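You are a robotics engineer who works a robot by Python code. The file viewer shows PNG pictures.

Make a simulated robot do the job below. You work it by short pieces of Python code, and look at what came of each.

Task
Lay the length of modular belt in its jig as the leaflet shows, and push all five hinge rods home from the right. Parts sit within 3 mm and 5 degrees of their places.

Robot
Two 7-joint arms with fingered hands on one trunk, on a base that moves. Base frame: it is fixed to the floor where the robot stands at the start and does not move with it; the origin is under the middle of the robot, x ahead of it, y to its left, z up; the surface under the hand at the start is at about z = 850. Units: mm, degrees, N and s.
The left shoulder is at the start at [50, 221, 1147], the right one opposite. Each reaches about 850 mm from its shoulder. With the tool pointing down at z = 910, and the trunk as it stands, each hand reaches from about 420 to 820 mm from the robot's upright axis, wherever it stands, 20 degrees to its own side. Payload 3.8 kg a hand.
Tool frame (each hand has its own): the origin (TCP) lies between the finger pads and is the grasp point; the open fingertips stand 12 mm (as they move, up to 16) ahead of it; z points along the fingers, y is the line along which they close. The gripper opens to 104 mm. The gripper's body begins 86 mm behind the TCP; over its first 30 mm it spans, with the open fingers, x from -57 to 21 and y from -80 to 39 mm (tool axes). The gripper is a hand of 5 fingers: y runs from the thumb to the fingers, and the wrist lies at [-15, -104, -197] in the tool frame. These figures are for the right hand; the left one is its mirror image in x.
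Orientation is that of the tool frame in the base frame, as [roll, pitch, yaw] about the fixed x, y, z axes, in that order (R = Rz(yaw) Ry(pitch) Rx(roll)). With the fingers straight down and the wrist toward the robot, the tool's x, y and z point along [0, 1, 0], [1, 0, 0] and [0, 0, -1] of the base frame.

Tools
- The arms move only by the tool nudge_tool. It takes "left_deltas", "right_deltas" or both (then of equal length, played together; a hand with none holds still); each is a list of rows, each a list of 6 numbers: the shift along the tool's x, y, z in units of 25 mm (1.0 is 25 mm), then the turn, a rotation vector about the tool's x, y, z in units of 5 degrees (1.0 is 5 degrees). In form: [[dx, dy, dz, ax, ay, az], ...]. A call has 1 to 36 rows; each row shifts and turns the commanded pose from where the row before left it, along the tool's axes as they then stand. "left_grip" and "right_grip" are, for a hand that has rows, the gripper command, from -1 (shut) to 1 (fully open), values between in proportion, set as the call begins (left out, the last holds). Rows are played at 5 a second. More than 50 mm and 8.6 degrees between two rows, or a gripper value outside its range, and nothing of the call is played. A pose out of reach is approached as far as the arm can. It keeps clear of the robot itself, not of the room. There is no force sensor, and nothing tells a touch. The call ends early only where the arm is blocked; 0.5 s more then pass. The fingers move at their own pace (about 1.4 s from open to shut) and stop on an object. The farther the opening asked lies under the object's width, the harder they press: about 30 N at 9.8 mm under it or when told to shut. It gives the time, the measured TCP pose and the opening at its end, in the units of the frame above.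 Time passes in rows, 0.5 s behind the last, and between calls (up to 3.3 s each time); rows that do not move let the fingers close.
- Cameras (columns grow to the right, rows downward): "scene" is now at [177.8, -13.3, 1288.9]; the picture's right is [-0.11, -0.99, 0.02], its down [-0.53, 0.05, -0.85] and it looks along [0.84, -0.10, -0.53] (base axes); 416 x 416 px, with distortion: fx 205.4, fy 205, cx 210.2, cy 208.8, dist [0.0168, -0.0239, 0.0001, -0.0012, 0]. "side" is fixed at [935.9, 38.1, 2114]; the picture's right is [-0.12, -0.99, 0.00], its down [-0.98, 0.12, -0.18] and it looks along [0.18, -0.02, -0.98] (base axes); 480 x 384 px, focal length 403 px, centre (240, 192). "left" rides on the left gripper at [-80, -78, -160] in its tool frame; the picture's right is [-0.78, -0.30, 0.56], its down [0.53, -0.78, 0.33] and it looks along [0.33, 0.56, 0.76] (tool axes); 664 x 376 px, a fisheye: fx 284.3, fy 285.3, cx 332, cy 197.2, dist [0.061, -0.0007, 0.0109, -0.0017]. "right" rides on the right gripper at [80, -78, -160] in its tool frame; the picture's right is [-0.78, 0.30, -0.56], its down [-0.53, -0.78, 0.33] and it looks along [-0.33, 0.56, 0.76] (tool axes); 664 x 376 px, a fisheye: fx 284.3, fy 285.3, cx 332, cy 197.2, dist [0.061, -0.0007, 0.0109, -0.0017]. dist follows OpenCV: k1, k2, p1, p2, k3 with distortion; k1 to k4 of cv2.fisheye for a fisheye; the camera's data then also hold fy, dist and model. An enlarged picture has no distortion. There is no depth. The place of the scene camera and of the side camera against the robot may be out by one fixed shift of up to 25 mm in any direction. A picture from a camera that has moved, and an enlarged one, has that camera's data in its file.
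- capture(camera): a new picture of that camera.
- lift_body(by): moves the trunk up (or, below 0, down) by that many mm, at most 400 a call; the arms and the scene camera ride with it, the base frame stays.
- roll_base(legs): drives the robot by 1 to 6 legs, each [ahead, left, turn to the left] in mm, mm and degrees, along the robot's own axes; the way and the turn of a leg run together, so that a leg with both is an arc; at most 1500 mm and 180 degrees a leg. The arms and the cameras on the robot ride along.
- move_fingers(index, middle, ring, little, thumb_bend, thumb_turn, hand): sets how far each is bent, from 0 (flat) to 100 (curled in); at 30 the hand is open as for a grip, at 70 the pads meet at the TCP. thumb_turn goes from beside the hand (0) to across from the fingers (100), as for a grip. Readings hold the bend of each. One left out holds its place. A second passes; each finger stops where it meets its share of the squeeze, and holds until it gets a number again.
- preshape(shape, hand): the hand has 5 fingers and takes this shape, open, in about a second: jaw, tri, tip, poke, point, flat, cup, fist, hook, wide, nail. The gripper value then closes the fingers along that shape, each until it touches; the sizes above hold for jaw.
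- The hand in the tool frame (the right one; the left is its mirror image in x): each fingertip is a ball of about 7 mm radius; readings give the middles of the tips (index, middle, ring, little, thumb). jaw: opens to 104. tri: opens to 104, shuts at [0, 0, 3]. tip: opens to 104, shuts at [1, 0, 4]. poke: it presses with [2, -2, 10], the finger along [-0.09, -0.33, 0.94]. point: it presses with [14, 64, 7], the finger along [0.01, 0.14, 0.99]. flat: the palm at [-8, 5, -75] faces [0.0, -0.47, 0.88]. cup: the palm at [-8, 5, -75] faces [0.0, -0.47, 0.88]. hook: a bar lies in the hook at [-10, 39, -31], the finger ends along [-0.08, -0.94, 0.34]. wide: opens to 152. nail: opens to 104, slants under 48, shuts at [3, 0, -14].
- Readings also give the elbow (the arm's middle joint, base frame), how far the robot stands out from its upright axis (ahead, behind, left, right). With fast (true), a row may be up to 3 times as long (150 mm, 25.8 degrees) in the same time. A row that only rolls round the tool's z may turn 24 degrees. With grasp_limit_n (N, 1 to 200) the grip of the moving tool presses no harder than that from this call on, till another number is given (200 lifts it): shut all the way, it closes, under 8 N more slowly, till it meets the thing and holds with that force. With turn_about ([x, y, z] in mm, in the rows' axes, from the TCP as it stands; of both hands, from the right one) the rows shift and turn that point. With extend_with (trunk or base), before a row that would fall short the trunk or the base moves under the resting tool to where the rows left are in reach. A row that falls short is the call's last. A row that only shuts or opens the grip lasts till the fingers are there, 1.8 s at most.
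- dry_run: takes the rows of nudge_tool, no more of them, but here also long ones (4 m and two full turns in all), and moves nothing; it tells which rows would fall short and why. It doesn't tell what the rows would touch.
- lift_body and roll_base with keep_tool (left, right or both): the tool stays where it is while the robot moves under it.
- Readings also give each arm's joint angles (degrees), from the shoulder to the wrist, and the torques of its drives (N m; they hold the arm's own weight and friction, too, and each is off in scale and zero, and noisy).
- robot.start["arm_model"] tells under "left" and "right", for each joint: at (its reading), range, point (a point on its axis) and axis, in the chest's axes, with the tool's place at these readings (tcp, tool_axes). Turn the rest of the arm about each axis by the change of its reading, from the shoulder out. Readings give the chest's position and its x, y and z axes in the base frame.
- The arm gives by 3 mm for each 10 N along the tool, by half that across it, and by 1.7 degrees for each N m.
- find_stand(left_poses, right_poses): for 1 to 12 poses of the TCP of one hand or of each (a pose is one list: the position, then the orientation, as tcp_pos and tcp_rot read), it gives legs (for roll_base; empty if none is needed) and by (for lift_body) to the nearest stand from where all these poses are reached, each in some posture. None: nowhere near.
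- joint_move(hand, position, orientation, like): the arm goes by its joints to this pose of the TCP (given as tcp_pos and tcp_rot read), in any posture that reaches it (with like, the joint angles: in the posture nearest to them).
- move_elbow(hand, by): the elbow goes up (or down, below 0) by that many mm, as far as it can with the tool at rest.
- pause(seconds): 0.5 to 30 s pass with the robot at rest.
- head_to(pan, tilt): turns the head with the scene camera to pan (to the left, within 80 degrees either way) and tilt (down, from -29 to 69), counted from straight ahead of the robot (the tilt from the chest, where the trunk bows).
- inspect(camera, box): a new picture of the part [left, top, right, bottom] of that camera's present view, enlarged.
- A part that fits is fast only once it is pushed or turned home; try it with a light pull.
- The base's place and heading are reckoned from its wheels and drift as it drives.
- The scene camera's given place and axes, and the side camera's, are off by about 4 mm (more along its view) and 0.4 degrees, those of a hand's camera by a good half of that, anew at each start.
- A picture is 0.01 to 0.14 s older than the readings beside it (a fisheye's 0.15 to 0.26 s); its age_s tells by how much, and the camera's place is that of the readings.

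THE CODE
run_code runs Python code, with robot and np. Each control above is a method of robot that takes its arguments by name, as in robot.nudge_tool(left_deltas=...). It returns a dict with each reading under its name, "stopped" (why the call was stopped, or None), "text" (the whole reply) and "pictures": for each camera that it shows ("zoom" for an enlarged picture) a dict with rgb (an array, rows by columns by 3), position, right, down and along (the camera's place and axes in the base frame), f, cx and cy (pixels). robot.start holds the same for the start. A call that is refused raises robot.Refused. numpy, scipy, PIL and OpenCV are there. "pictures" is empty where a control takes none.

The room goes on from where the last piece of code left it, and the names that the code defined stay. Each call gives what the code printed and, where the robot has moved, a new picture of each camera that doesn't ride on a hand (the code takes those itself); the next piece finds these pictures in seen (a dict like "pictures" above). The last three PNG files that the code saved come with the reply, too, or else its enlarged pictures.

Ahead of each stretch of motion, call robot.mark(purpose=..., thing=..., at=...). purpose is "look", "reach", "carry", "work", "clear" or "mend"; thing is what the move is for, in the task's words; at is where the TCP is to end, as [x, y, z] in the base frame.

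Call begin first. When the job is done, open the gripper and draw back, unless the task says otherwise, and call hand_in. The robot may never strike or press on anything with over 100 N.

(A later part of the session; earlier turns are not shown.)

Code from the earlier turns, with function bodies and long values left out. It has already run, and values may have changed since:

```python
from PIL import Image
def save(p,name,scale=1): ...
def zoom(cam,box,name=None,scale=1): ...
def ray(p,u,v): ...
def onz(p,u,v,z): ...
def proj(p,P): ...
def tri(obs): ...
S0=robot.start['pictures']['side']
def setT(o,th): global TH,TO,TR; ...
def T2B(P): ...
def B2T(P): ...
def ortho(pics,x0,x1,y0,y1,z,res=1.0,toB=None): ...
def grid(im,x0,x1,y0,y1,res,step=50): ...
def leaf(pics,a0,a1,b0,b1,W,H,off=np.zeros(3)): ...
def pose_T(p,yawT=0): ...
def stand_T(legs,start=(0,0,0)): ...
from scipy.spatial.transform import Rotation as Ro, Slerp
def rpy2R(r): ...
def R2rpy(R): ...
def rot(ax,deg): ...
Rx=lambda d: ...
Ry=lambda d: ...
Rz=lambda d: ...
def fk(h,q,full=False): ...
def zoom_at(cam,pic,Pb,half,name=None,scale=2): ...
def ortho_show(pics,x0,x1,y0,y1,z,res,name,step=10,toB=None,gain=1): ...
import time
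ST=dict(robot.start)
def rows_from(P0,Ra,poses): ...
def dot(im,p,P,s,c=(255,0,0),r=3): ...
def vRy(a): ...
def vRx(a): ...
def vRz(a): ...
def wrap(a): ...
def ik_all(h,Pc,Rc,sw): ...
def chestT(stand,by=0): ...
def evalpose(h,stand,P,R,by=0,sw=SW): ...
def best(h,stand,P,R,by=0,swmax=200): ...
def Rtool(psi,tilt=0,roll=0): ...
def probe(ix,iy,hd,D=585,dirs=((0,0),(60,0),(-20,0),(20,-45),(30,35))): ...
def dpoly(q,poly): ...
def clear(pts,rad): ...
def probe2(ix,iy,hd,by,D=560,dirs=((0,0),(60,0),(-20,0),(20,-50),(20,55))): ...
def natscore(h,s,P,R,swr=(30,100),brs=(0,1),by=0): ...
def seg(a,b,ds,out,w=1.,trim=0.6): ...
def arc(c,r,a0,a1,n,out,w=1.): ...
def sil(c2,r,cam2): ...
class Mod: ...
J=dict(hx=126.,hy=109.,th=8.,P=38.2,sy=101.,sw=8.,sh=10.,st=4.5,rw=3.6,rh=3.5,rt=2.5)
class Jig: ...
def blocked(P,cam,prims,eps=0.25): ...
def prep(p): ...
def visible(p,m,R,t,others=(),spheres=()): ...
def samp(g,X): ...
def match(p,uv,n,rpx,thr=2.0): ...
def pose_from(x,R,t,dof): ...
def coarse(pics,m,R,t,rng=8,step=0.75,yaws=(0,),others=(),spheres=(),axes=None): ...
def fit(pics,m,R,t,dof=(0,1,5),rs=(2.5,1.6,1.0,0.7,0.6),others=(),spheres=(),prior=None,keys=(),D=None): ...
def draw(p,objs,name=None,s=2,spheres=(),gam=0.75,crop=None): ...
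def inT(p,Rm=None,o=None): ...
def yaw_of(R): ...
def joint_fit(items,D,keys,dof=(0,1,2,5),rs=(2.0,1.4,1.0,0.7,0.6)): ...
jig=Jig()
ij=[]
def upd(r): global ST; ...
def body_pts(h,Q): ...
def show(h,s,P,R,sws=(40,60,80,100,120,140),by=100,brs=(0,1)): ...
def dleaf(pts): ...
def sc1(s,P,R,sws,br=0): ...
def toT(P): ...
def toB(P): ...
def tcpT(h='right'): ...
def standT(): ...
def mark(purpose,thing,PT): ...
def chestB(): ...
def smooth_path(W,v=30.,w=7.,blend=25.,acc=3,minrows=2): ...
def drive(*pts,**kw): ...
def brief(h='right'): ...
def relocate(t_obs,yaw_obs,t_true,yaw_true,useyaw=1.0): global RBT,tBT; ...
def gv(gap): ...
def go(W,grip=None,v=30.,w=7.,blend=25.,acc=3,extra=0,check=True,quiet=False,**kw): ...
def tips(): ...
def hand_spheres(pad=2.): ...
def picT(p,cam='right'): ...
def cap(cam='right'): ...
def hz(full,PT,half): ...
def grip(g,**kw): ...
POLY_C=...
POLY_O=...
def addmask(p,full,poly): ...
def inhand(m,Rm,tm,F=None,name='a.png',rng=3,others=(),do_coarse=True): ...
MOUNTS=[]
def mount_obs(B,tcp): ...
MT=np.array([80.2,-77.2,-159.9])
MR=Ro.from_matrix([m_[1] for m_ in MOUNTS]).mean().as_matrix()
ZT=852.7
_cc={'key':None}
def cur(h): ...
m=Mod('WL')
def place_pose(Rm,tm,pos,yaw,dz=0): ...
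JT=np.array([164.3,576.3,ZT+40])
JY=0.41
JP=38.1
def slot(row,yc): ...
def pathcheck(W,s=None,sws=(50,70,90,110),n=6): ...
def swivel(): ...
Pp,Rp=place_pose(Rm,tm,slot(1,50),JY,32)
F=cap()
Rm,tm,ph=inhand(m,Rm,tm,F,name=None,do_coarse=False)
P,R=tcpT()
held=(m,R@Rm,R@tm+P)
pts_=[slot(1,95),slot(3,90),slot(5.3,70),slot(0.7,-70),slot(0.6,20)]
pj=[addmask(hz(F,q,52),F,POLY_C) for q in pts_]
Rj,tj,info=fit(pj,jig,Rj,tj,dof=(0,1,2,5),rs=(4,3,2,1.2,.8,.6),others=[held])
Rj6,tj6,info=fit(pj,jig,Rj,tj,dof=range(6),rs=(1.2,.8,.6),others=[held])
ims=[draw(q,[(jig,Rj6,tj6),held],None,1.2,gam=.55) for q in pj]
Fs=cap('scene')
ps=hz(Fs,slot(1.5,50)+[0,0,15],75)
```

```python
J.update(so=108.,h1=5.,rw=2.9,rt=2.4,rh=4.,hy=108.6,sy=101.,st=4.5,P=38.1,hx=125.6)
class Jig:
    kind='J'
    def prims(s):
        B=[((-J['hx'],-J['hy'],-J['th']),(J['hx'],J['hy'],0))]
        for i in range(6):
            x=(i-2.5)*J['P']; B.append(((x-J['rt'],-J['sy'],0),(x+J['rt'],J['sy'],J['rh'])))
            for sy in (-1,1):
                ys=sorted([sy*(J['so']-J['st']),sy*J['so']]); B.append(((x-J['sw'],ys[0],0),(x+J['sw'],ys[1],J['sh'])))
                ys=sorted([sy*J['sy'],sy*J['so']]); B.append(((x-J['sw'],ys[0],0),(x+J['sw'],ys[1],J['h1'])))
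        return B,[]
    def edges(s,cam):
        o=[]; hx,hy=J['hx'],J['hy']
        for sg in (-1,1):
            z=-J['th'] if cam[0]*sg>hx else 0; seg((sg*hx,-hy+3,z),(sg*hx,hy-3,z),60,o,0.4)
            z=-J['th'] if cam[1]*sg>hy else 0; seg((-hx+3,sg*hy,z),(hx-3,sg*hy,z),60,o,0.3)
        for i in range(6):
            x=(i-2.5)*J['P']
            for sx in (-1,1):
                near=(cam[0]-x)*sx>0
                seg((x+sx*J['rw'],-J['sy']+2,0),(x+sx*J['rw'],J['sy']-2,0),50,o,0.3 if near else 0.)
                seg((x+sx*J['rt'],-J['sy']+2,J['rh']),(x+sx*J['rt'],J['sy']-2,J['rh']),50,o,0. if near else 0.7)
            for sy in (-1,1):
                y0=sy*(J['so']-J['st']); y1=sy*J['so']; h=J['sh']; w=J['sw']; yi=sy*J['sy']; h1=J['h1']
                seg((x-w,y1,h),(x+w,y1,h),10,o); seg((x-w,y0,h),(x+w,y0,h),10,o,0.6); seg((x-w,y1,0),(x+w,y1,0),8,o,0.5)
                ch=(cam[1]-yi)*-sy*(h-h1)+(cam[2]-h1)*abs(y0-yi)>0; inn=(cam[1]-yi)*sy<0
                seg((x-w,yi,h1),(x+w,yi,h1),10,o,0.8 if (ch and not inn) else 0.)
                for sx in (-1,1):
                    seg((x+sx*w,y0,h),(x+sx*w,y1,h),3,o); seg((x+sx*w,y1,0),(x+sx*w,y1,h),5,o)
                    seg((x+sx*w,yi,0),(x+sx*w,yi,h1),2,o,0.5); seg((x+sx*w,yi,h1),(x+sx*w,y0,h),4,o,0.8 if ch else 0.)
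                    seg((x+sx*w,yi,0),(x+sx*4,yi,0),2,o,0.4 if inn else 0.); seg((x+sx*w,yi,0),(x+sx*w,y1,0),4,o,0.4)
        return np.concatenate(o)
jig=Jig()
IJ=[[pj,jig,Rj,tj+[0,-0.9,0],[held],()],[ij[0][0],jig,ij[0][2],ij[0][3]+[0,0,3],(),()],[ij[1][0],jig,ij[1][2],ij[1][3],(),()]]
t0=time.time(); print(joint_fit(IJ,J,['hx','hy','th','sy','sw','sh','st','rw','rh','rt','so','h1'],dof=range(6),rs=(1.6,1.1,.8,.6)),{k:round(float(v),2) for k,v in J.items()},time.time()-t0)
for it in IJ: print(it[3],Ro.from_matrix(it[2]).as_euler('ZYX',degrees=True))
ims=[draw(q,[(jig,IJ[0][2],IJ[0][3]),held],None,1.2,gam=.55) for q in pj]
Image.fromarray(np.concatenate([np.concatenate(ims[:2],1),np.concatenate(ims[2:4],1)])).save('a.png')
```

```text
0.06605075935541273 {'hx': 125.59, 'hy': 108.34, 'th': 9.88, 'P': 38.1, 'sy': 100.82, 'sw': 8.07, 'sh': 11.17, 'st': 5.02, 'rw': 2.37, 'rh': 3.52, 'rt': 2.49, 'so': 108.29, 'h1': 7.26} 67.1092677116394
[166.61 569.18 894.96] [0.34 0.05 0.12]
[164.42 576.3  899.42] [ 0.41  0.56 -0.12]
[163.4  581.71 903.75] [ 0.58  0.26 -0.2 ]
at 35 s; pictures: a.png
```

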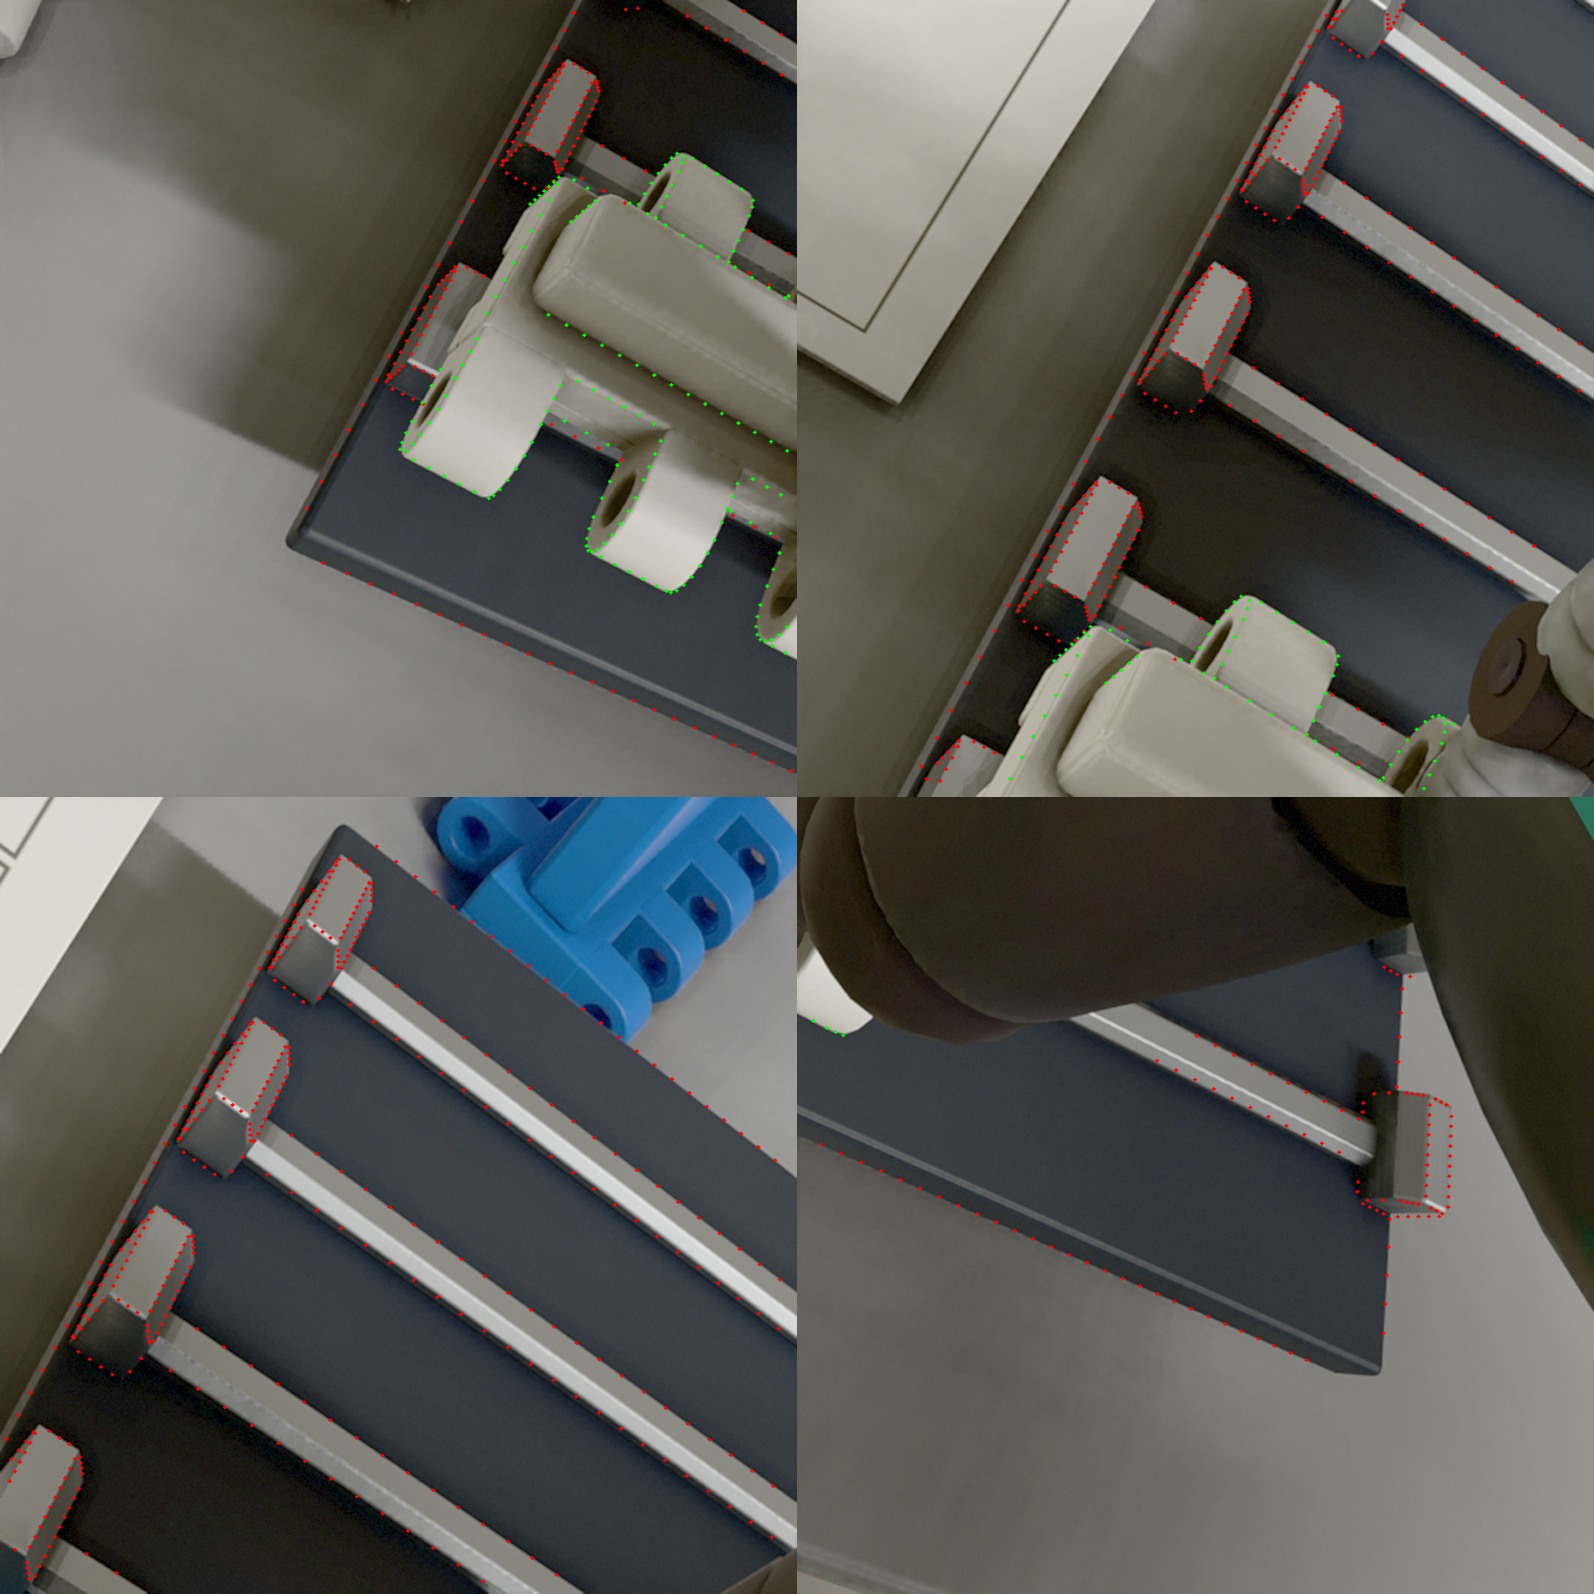

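```python
Rj,tj=IJ[0][2],IJ[0][3]
psj=[ps]+[hz(Fs,q,60) for q in (slot(1.5,-60),slot(4.5,-60))]
Rs_,ts_=coarse([ps],m,held[1],held[2]+[-14,-3,8],rng=10,step=.9); Rs_,ts_,info=fit([ps],m,Rs_,ts_,dof=range(6),rs=(3,2,1.4,1,.7,.6),prior=(0,0,0,1,1,1)); print(ts_-held[2],info)
Rjs,tjs=coarse(psj,jig,Rj,tj+ts_-held[2],rng=4,step=.8,others=[(m,Rs_,ts_)]); Rjs,tjs,info=fit(psj,jig,Rjs,tjs,dof=range(6),rs=(3,2,1.4,1,.7,.6),others=[(m,Rs_,ts_)]); print(tjs-tj,Ro.from_matrix(Rjs).as_euler('ZYX',degrees=True),info)
draw(ps,[(jig,Rjs,tjs),(m,Rs_,ts_)],'a.png',3,gam=.6)
ch,cs=ph['position'],ps['position']
for s in (1,1.004,1.008,1.012):
    a=Rj.T@(held[2]-(ch+s*(tj-ch))); b=Rjs.T@(ts_-(cs+s*(tjs-cs))); print(s,a,b,a-b)
print('hand dir',(held[2]-ch)/np.linalg.norm(held[2]-ch),'scene dir',(ts_-cs)/np.linalg.norm(ts_-cs))
print(Ro.from_matrix(Rj.T@held[1]).as_euler('ZYX',degrees=True),Ro.from_matrix(Rjs.T@Rs_).as_euler('ZYX',degrees=True))
```

```text
[-12.25  -5.54   8.41] {'n': 358, 'used': 320, 'med': 0.114, 'inl': 0.73}
[-13.09  -3.36   7.75] [ 0.44  0.32 -0.26] {'n': 2212, 'used': 1407, 'med': 0.213, 'inl': 0.42}
1 [-98.49  57.32  31.78] [-97.71  55.09  32.35] [-0.77  2.23 -0.58]
1.004 [-99.21  57.86  32.63] [-99.86  54.7   34.19] [ 0.65  3.16 -1.56]
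1.008 [-99.93  58.39  33.49] [-102.01   54.3    36.03] [ 2.08  4.09 -2.54]
1.012 [-100.66   58.92   34.35] [-104.17   53.9    37.87] [ 3.51  5.02 -3.52]
hand dir [ 0.39 -0.35 -0.85] scene dir [ 0.69  0.25 -0.68]
[-1.62 -0.96  0.64] [-1.26 -1.22  1.04]
at 35 s; pictures: a.png
```

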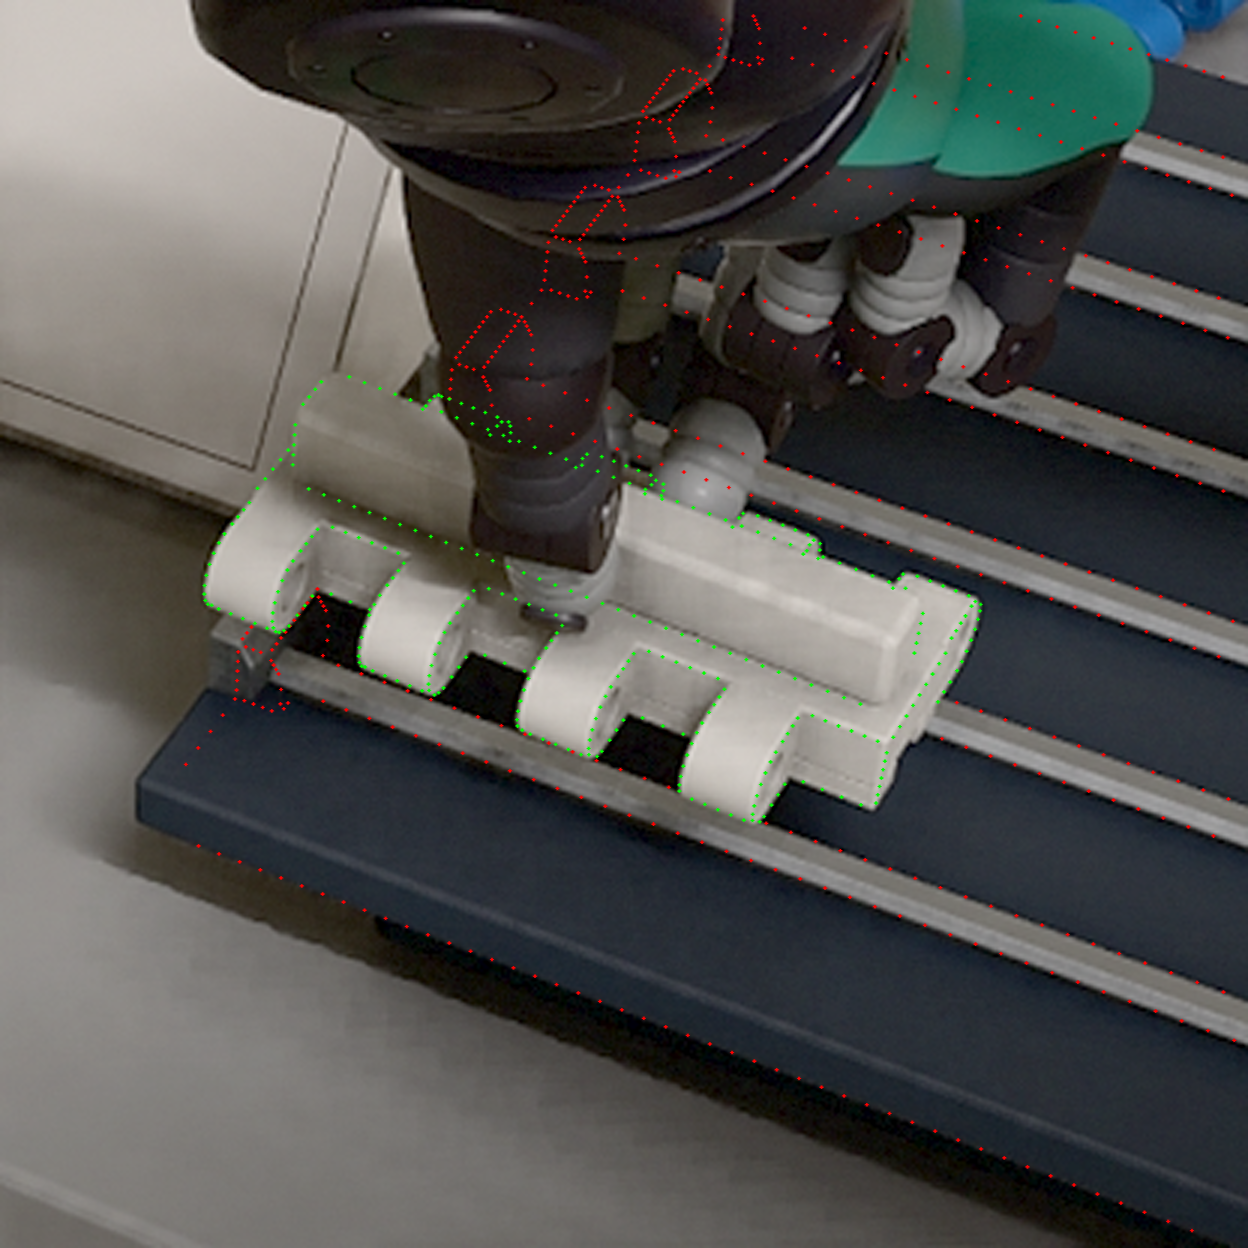

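```python
Fs=cap('scene'); psj=[hz(Fs,q,60) for q in (slot(1.5,60),slot(1.5,-60),slot(4.5,-60))]
Ra_,ta_=coarse(psj,jig,Rjs,tjs,rng=8,step=.6,others=[(m,Rs_,ts_)]); print('coarse',ta_-tjs)
Ra_,ta_,info=fit(psj,jig,Ra_,ta_,dof=range(6),rs=(3,2,1.4,1,.7,.6),others=[(m,Rs_,ts_)]); print(ta_-tjs,info)
ims=[draw(q,[(jig,Ra_,ta_),(m,Rs_,ts_)],None,1.7,gam=.55) for q in psj]
F=cap(); pw=addmask(hz(F,slot(1.3,85)+[0,0,10],35),F,POLY_C)
Image.fromarray(np.concatenate(ims,1)).save('a.png'); draw(pw,[(jig,Rj,tj),held],'b.png',2,gam=.55)
pS=inT(zoom_at('side',S0,T2B([80,640,920]),30)); draw(pS,[(jig,IJ[1][2],IJ[1][3]),(m,held[1],IJ[1][3]+held[2]-tj)],'c.png',3)
```

```text
coarse [-0.2  5.2  0. ]
[ 0.1   5.23 -0.13] {'n': 2170, 'used': 1920, 'med': 0.209, 'inl': 0.61}
at 35 s; pictures: b.png, c.png
```

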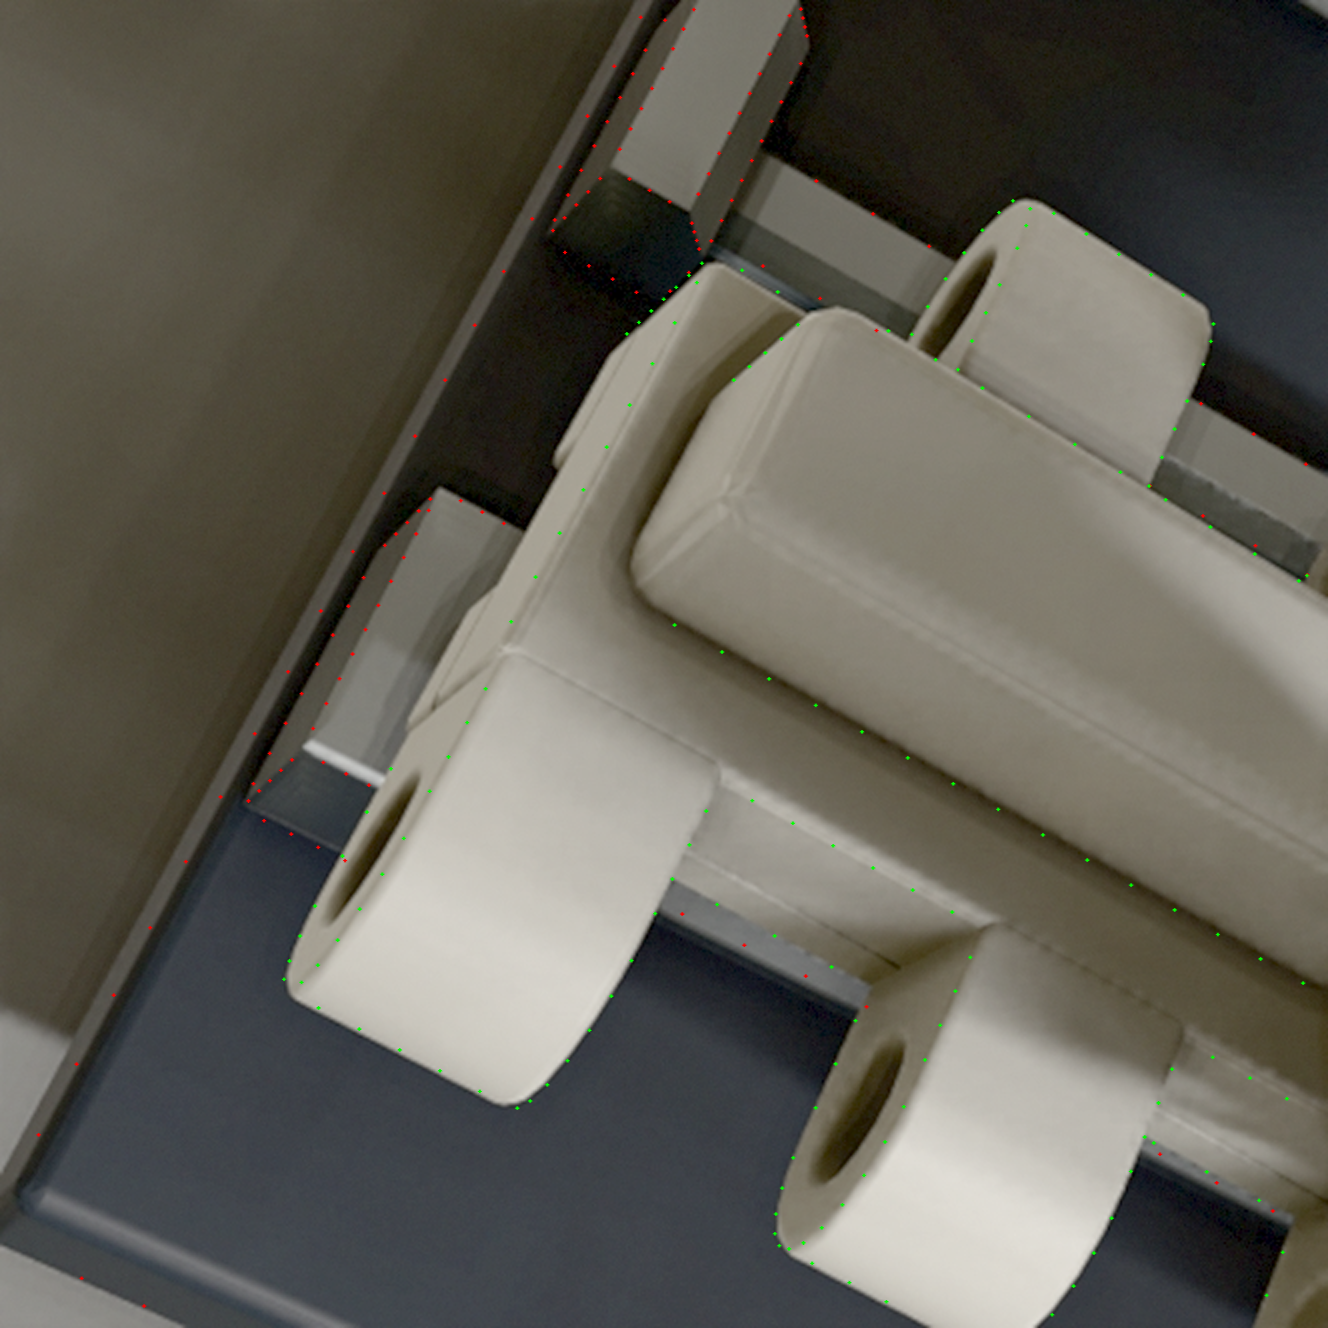

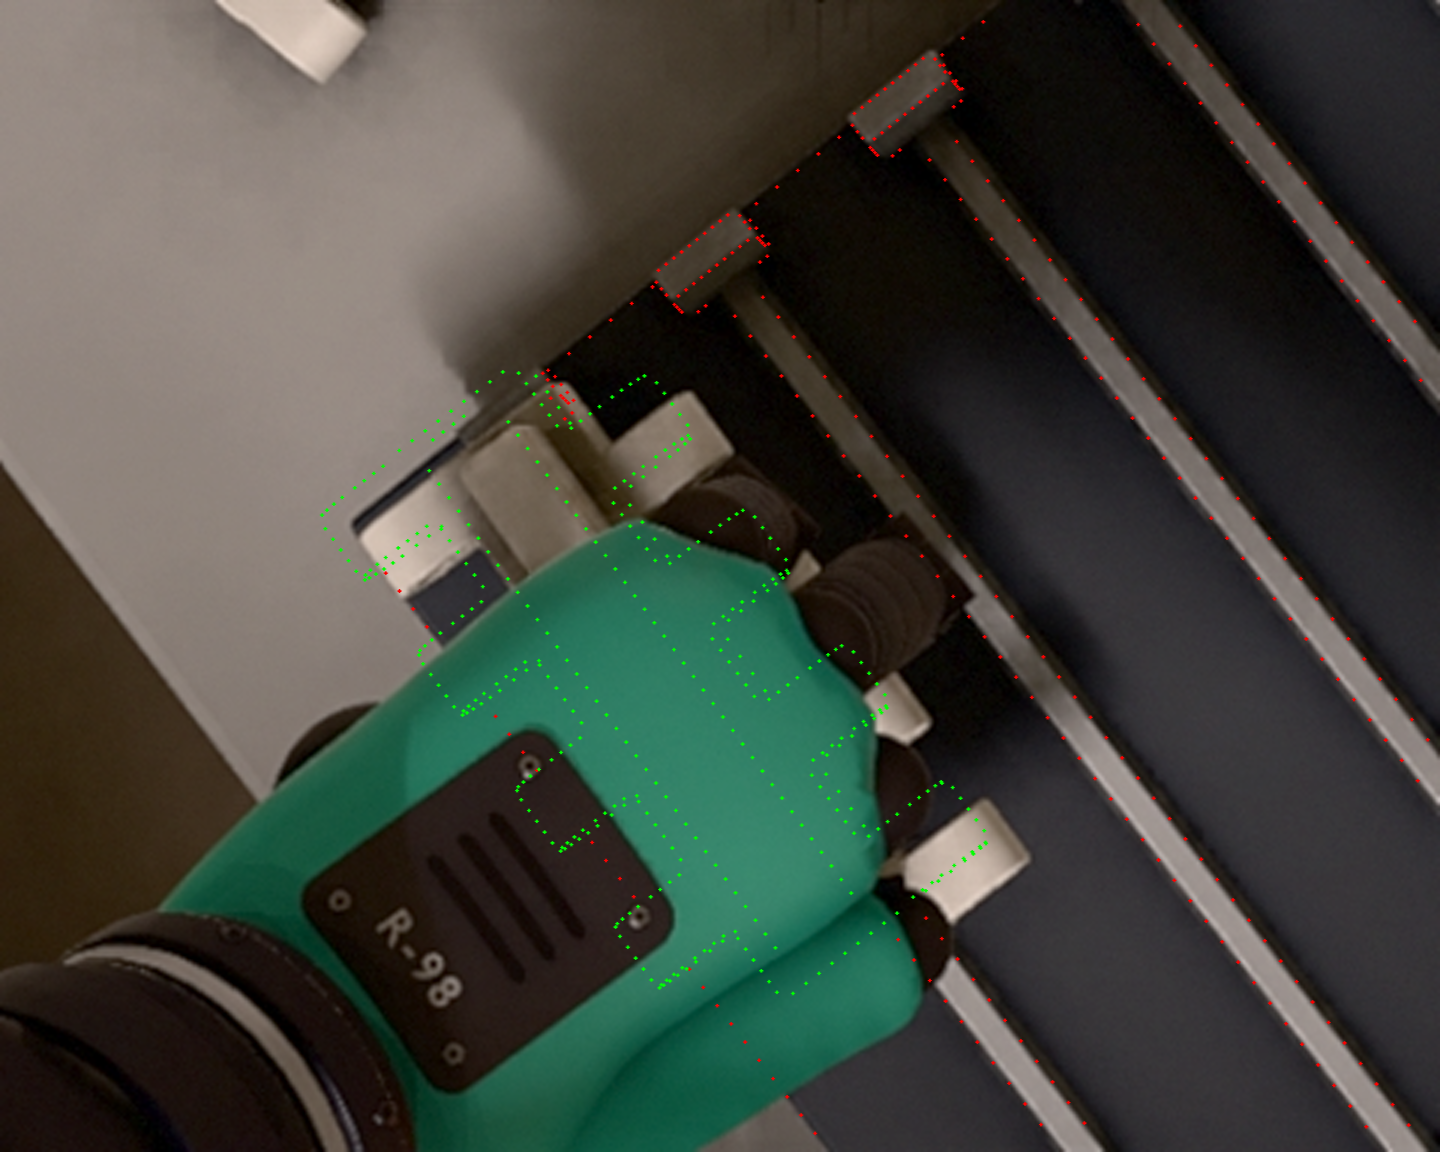

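```python
print('before',ST['right_tcp_pos'],F['age_s'],ph['age_s'],tcpT()[0],'target',Pp)
upd(robot.pause(seconds=0.5)); print('after',ST['right_tcp_pos'],tcpT()[0],MOUNTS[-1][0])
F=cap(); print(F['age_s']); Rm,tm,ph=inhand(m,Rm,tm,F,name=None,do_coarse=False)
P,R=tcpT(); held=(m,R@Rm,R@tm+P)
pj=[addmask(hz(F,q,52),F,POLY_C) for q in pts_]
Rj,tj=coarse(pj,jig,Rz(JY),JT+[0,0,2],rng=9,step=.8,others=[held]); Rj,tj,info=fit(pj,jig,Rj,tj,dof=range(6),rs=(3,2,1.2,.8,.6),others=[held]); print(tj-JT,Ro.from_matrix(Rj).as_euler('ZYX',degrees=True),info)
print('rel',Rj.T@(held[2]-tj),Ro.from_matrix(Rj.T@held[1]).as_euler('ZYX',degrees=True))
print([ (a.round(1)) for a,b in MOUNTS])
```

```text
before [955.3, 211.0, 951.0] 0.245 0.245 [ 67.82 624.91 950.88] target [ 68.7  625.52 948.89]
after [955.5, 211.4, 950.9] [ 67.57 625.21 950.73] [  80.73  -78.65 -159.84]
0.222
in hand: t [ 0.31 -1.13 23.76] rot(world-ish ypr) [-0.1   1.53 -0.78] {'n': 227, 'used': 216, 'med': 0.11, 'inl': 0.87}
[-0.41 -1.38  3.34] [0.37 0.07 0.19] {'n': 1131, 'used': 1110, 'med': 0.054, 'inl': 0.87}
rel [-96.1   51.93  30.63] [-1.68 -1.03  0.47]
[array([  80.5,  -76.9, -161.8]), array([  80.9,  -77. , -159.4]), array([  80.9,  -77. , -159.4]), array([  81. ,  -78.4, -159.7]), array([  80.6,  -78.8, -160. ]), array([  80.7,  -78.7, -159.8])]
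at 35 s; pictures: scene, side, 685_zoom.png, 686_zoom.png, 687_zoom.png
```

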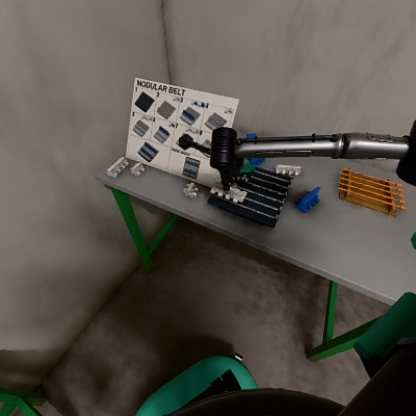

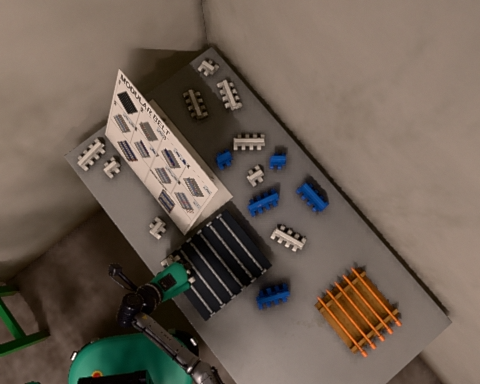

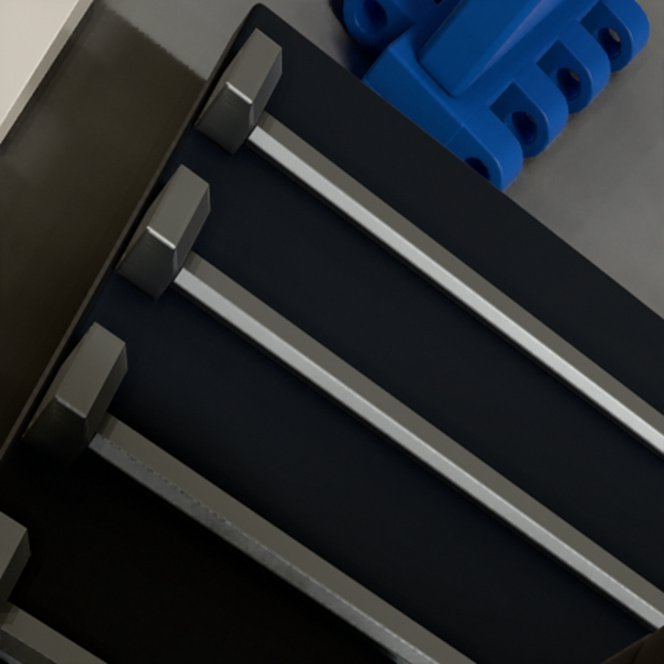

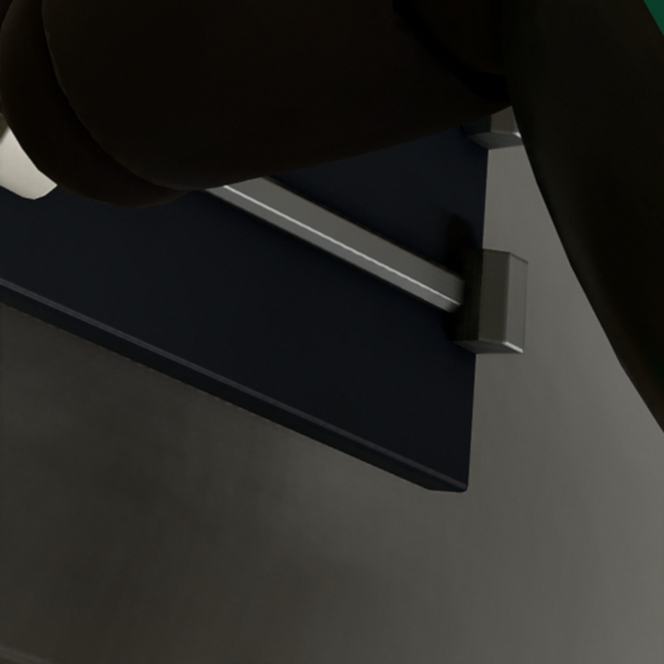

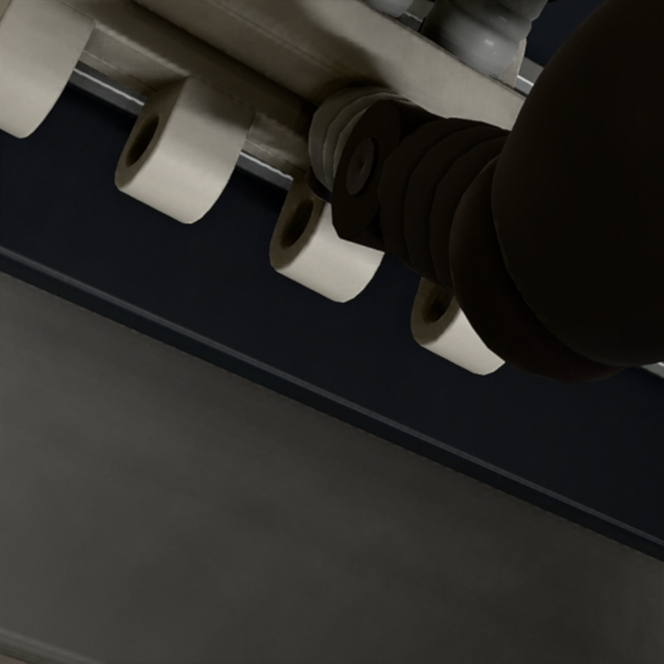

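```python
Fs=cap('scene'); psj=[hz(Fs,q,60) for q in (slot(1.3,55)+[0,0,15],slot(1.5,-60),slot(4.5,-60))]
Rs_,ts_,info=fit(psj[:1],m,Rs_,ts_,dof=range(6),rs=(2,1.4,1,.7,.6),prior=(0,0,0,1,1,1)); print(info)
Ra_,ta_,info=fit(psj,jig,Ra_,ta_,dof=range(6),rs=(2,1.4,1,.7,.6),others=[(m,Rs_,ts_)]); print(info)
pS=inT(zoom_at('side',S0,T2B([80,630,920]),30)); RS,tS=IJ[1][2],IJ[1][3]
Rh_,th_=RS@Rj.T@held[1],tS+RS@Rj.T@(held[2]-tj)
Rh2,th2,info=fit([pS],m,Rh_,th_,dof=(0,1),rs=(2,1.4,1,.7,.6)); print('side',RS.T@(th2-tS),info); draw(pS,[(jig,RS,tS),(m,Rh2,th2)],'a.png',2.5)
ch,cs,cS=ph['position'],psj[0]['position'],pS['position']
for s in (1,1.004,1.008,1.012,1.016):
    L=[]
    for c,Rq,tq,tmq in ((ch,Rj,tj,held[2]),(cs,Ra_,ta_,ts_),(cS,RS,tS,th2)):
        o=Rq.T@(c-(c+s*(tq-c))); pm=Rq.T@(tmq-(c+s*(tq-c))); d=(pm-o)/np.linalg.norm(pm-o); L.append((pm,d))
    A=sum(np.eye(3)-np.outer(d,d) for _,d in L); b=sum((np.eye(3)-np.outer(d,d))@pm for pm,d in L); X=np.linalg.solve(A,b)
    print(s,'tri',X,'res',[round(float(np.linalg.norm((np.eye(3)-np.outer(d,d))@(X-pm))),2) for pm,d in L],'hand',L[0][0],'scene',L[1][0])
```

```text
{'n': 358, 'used': 319, 'med': 0.116, 'inl': 0.74}
{'n': 2200, 'used': 1942, 'med': 0.215, 'inl': 0.62}
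side [-96.1   51.71  30.63] {'n': 405, 'used': 210, 'med': 0.289, 'inl': 0.31}
1 tri [-96.05  51.76  30.51] res [0.11, 0.09, 0.08] hand [-96.1   51.93  30.63] scene [-96.7   51.45  31.23]
1.004 tri [-96.43  51.96  30.64] res [0.11, 0.09, 0.08] hand [-96.82  52.44  31.48] scene [-98.85  51.06  33.07]
1.008 tri [-96.82  52.17  30.76] res [0.11, 0.09, 0.08] hand [-97.53  52.96  32.33] scene [-101.     50.67   34.91]
1.012 tri [-97.2   52.38  30.88] res [0.11, 0.09, 0.08] hand [-98.24  53.47  33.18] scene [-103.16   50.27   36.75]
1.016 tri [-97.59  52.58  31.  ] res [0.11, 0.09, 0.08] hand [-98.96  53.99  34.03] scene [-105.31   49.88   38.59]
at 35 s; pictures: a.png
```

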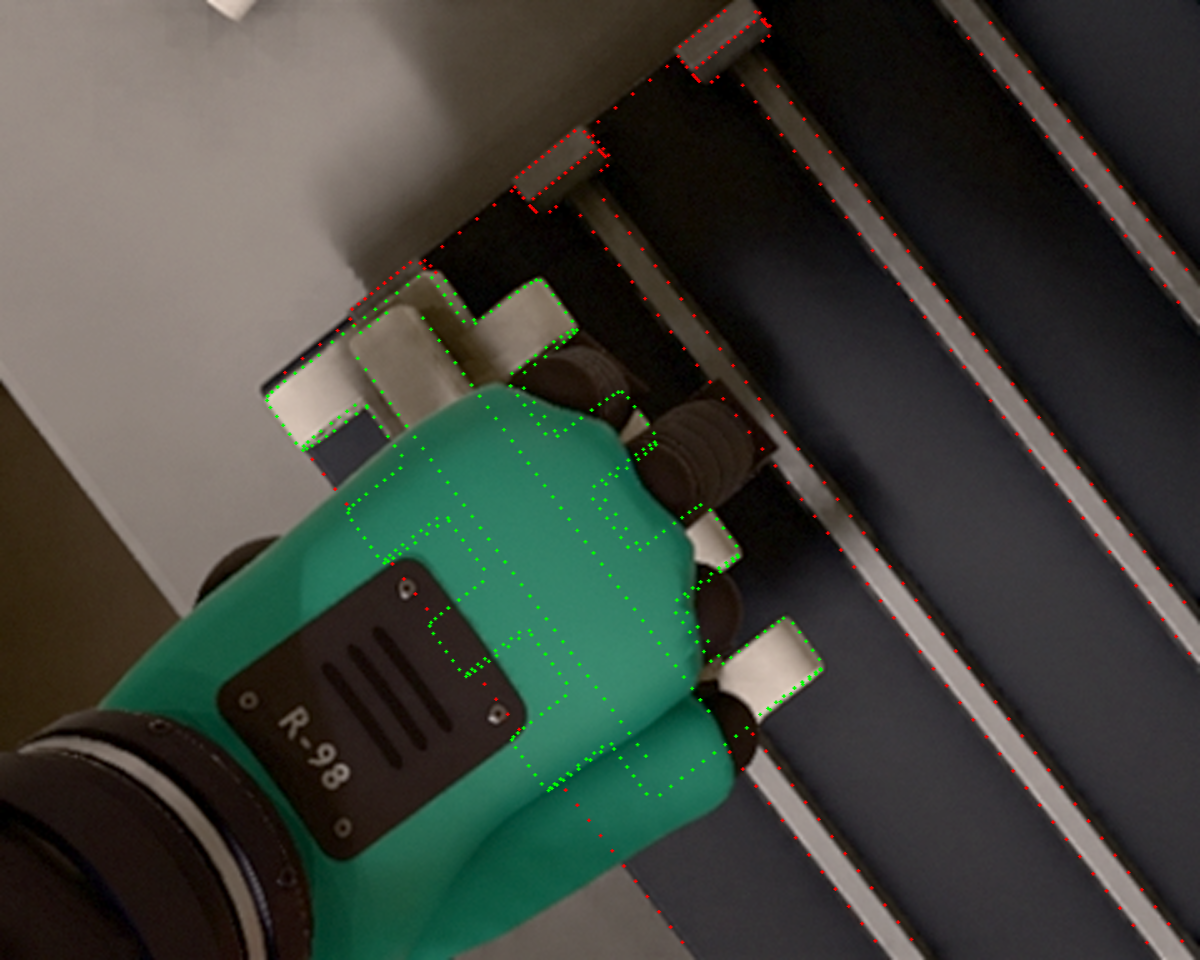

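```python
JT=np.array([164.3,576.3,896.0]); PLACED={}
def placed_objs(Rj,tj): return [(mm,Rj@Rr,tj+Rj@tr) for mm,Rr,tr in PLACED.values()]
def measure(m,Rm,tm,row,yc,name='a.png',rng=6,do_coarse=False,jc=True):
    F=cap(); Rm,tm,ph=inhand(m,Rm,tm,F,name=None,do_coarse=do_coarse); P,R=tcpT(); held=(m,R@Rm,R@tm+P)
    pts_=[slot(row,95),slot(min(row+2,5.5),85),slot(max(row-1.5,0.7),85),slot(min(row+2,5.5),max(yc+25,-20)),slot(max(0.7,row-1),yc-25)]
    pj=[addmask(hz(F,q,50),F,POLY_C) for q in pts_]; Rj,tj=Rz(JY),JT.copy()
    if jc: Rj,tj=coarse(pj,jig,Rj,tj,rng=rng,step=.8,others=[held]+placed_objs(Rj,tj))
    Rj,tj,info=fit(pj,jig,Rj,tj,dof=range(6),rs=(3,2,1.2,.8,.6),others=[held]+placed_objs(Rj,tj),prior=(0,0,.05,2,2,0))
    rel=Rj.T@(held[2]-tj)-[(row-3.5)*JP,yc,0]
    print('jig',(tj-JT).round(2),Ro.from_matrix(Rj).as_euler('ZYX',degrees=True).round(2),info,'\n  module-slot',rel.round(2),'ypr',Ro.from_matrix(Rj.T@held[1]).as_euler('ZYX',degrees=True).round(2))
    if name:
        pv=addmask(hz(F,held[2]+[5,15,5],85),F,POLY_C); draw(pv,[(jig,Rj,tj),held]+placed_objs(Rj,tj),name,1.7,gam=.6)
    return Rm,tm,Rj,tj,rel
def slot_pose(Rm,tm,Rj,tj,row,yc,dz,dx=0):
    R=Rj@Rm.T; return tj+Rj@np.array([(row-3.5)*JP+dx,yc,dz])-R@tm,R
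go([slot_pose(Rm,tm,Rj,tj,1,50,7)],v=10,acc=2,extra=2)
Rm,tm,Rj,tj,rel=measure(m,Rm,tm,1,50)
```

```text
t 36.9 tcpT [ 69.  623.4 927.8] ypr [ 0.5 -1.9  1.1] gap 8.4 q [74.4, 65.4, -91.4, 110.0, 38.6, -86.7, 110.2] elbT [   8.  290. 1210.]
in hand: t [ 0.25 -1.02 24.03] rot(world-ish ypr) [-0.14  1.46 -0.56] {'n': 227, 'used': 221, 'med': 0.11, 'inl': 0.94}
jig [ 0.31 -0.82  1.  ] [ 0.57 -0.    0.22] {'n': 1168, 'used': 1135, 'med': 0.056, 'inl': 0.9} 
  module-slot [-0.04 -0.36  6.56] ypr [-0.13 -0.47  0.32]
at 37 s; pictures: scene, side, a.png
```

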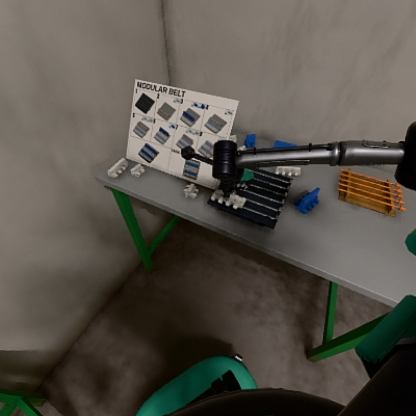

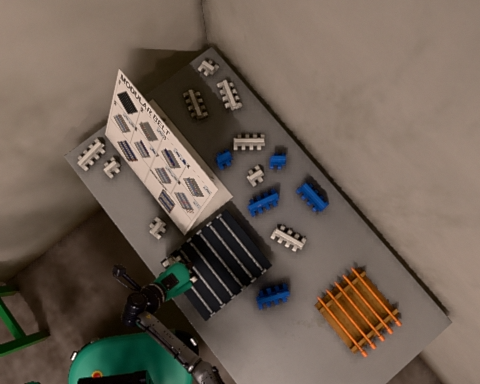

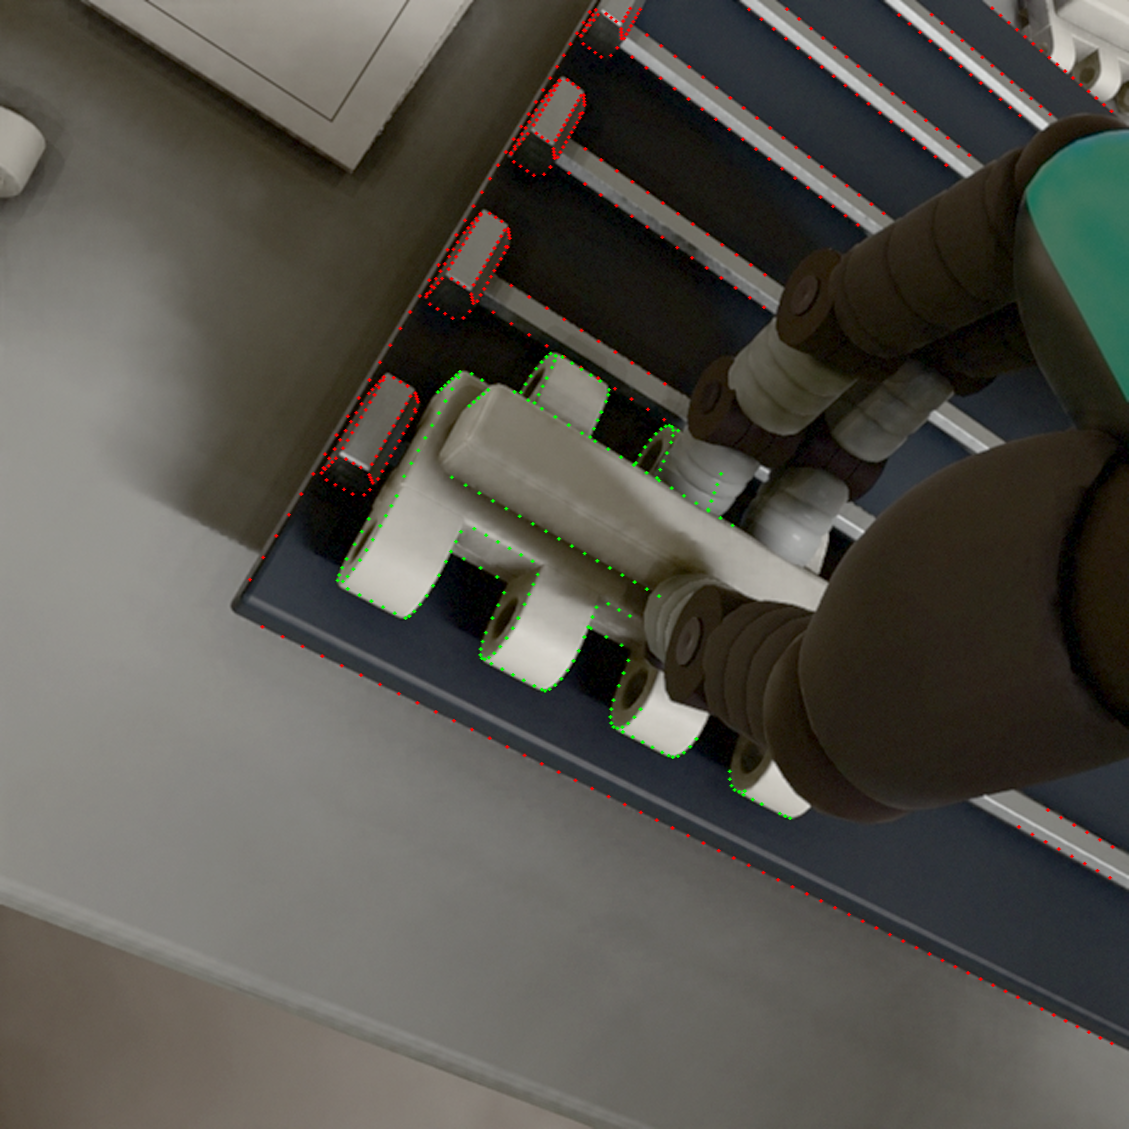

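```python
go([slot_pose(Rm,tm,Rj,tj,1,50.3,-0.3)],v=4,acc=1.5,extra=1)
Rm,tm,Rj,tj,rel=measure(m,Rm,tm,1,50,name=None,jc=False)
if abs(rel[2])<1.0:
    mark('clear','long white module',tcpT()[0]+[0,0,50]); grip(gv(22))
    P,R=tcpT(); go([(P+[0,0,45],Rtool(0))],v=20,extra=2,grip=gv(30))
    F=cap(); Rq,tq=Rj.copy(),tj+Rj@[(1-3.5)*JP,50,0]
    p=addmask(hz(F,tq+[0,15,10],80),F,POLY_O)
    Rj,tj,info=fit([p],jig,Rj,tj,dof=(0,1,2,5),others=[(m,Rq,tq)]); Rq,tq=Rj.copy(),tj+Rj@[(1-3.5)*JP,50,0]
    Rq,tq,info=fit([p],m,Rq,tq,dof=range(6),prior=(0,0,0,.05,.05,0)); print(Rj.T@(tq-tj)-[(1-3.5)*JP,50,0],Ro.from_matrix(Rj.T@Rq).as_euler('ZYX',degrees=True),info)
    draw(p,[(jig,Rj,tj),(m,Rq,tq)],'a.png',1.7,gam=.6)
```

```text
t 37.8 tcpT [ 70.  621.4 921.5] ypr [ 0.5 -1.5  0.8] gap 9.0 q [73.8, 65.0, -91.5, 109.1, 38.6, -86.0, 110.2] elbT [  10.  291. 1204.]
in hand: t [-0.42 -0.68 23.66] rot(world-ish ypr) [-0.34  0.34 -0.51] {'n': 224, 'used': 218, 'med': 0.111, 'inl': 0.94}
jig [ 1.1  -1.31  0.61] [ 0.44  0.02 -0.16] {'n': 1179, 'used': 836, 'med': 0.099, 'inl': 0.61} 
  module-slot [ 0.13 -2.95  1.29] ypr [-0.25 -1.15  0.49]
at 38 s; pictures: scene, side, 713_zoom.png, 714_zoom.png, 715_zoom.png
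```

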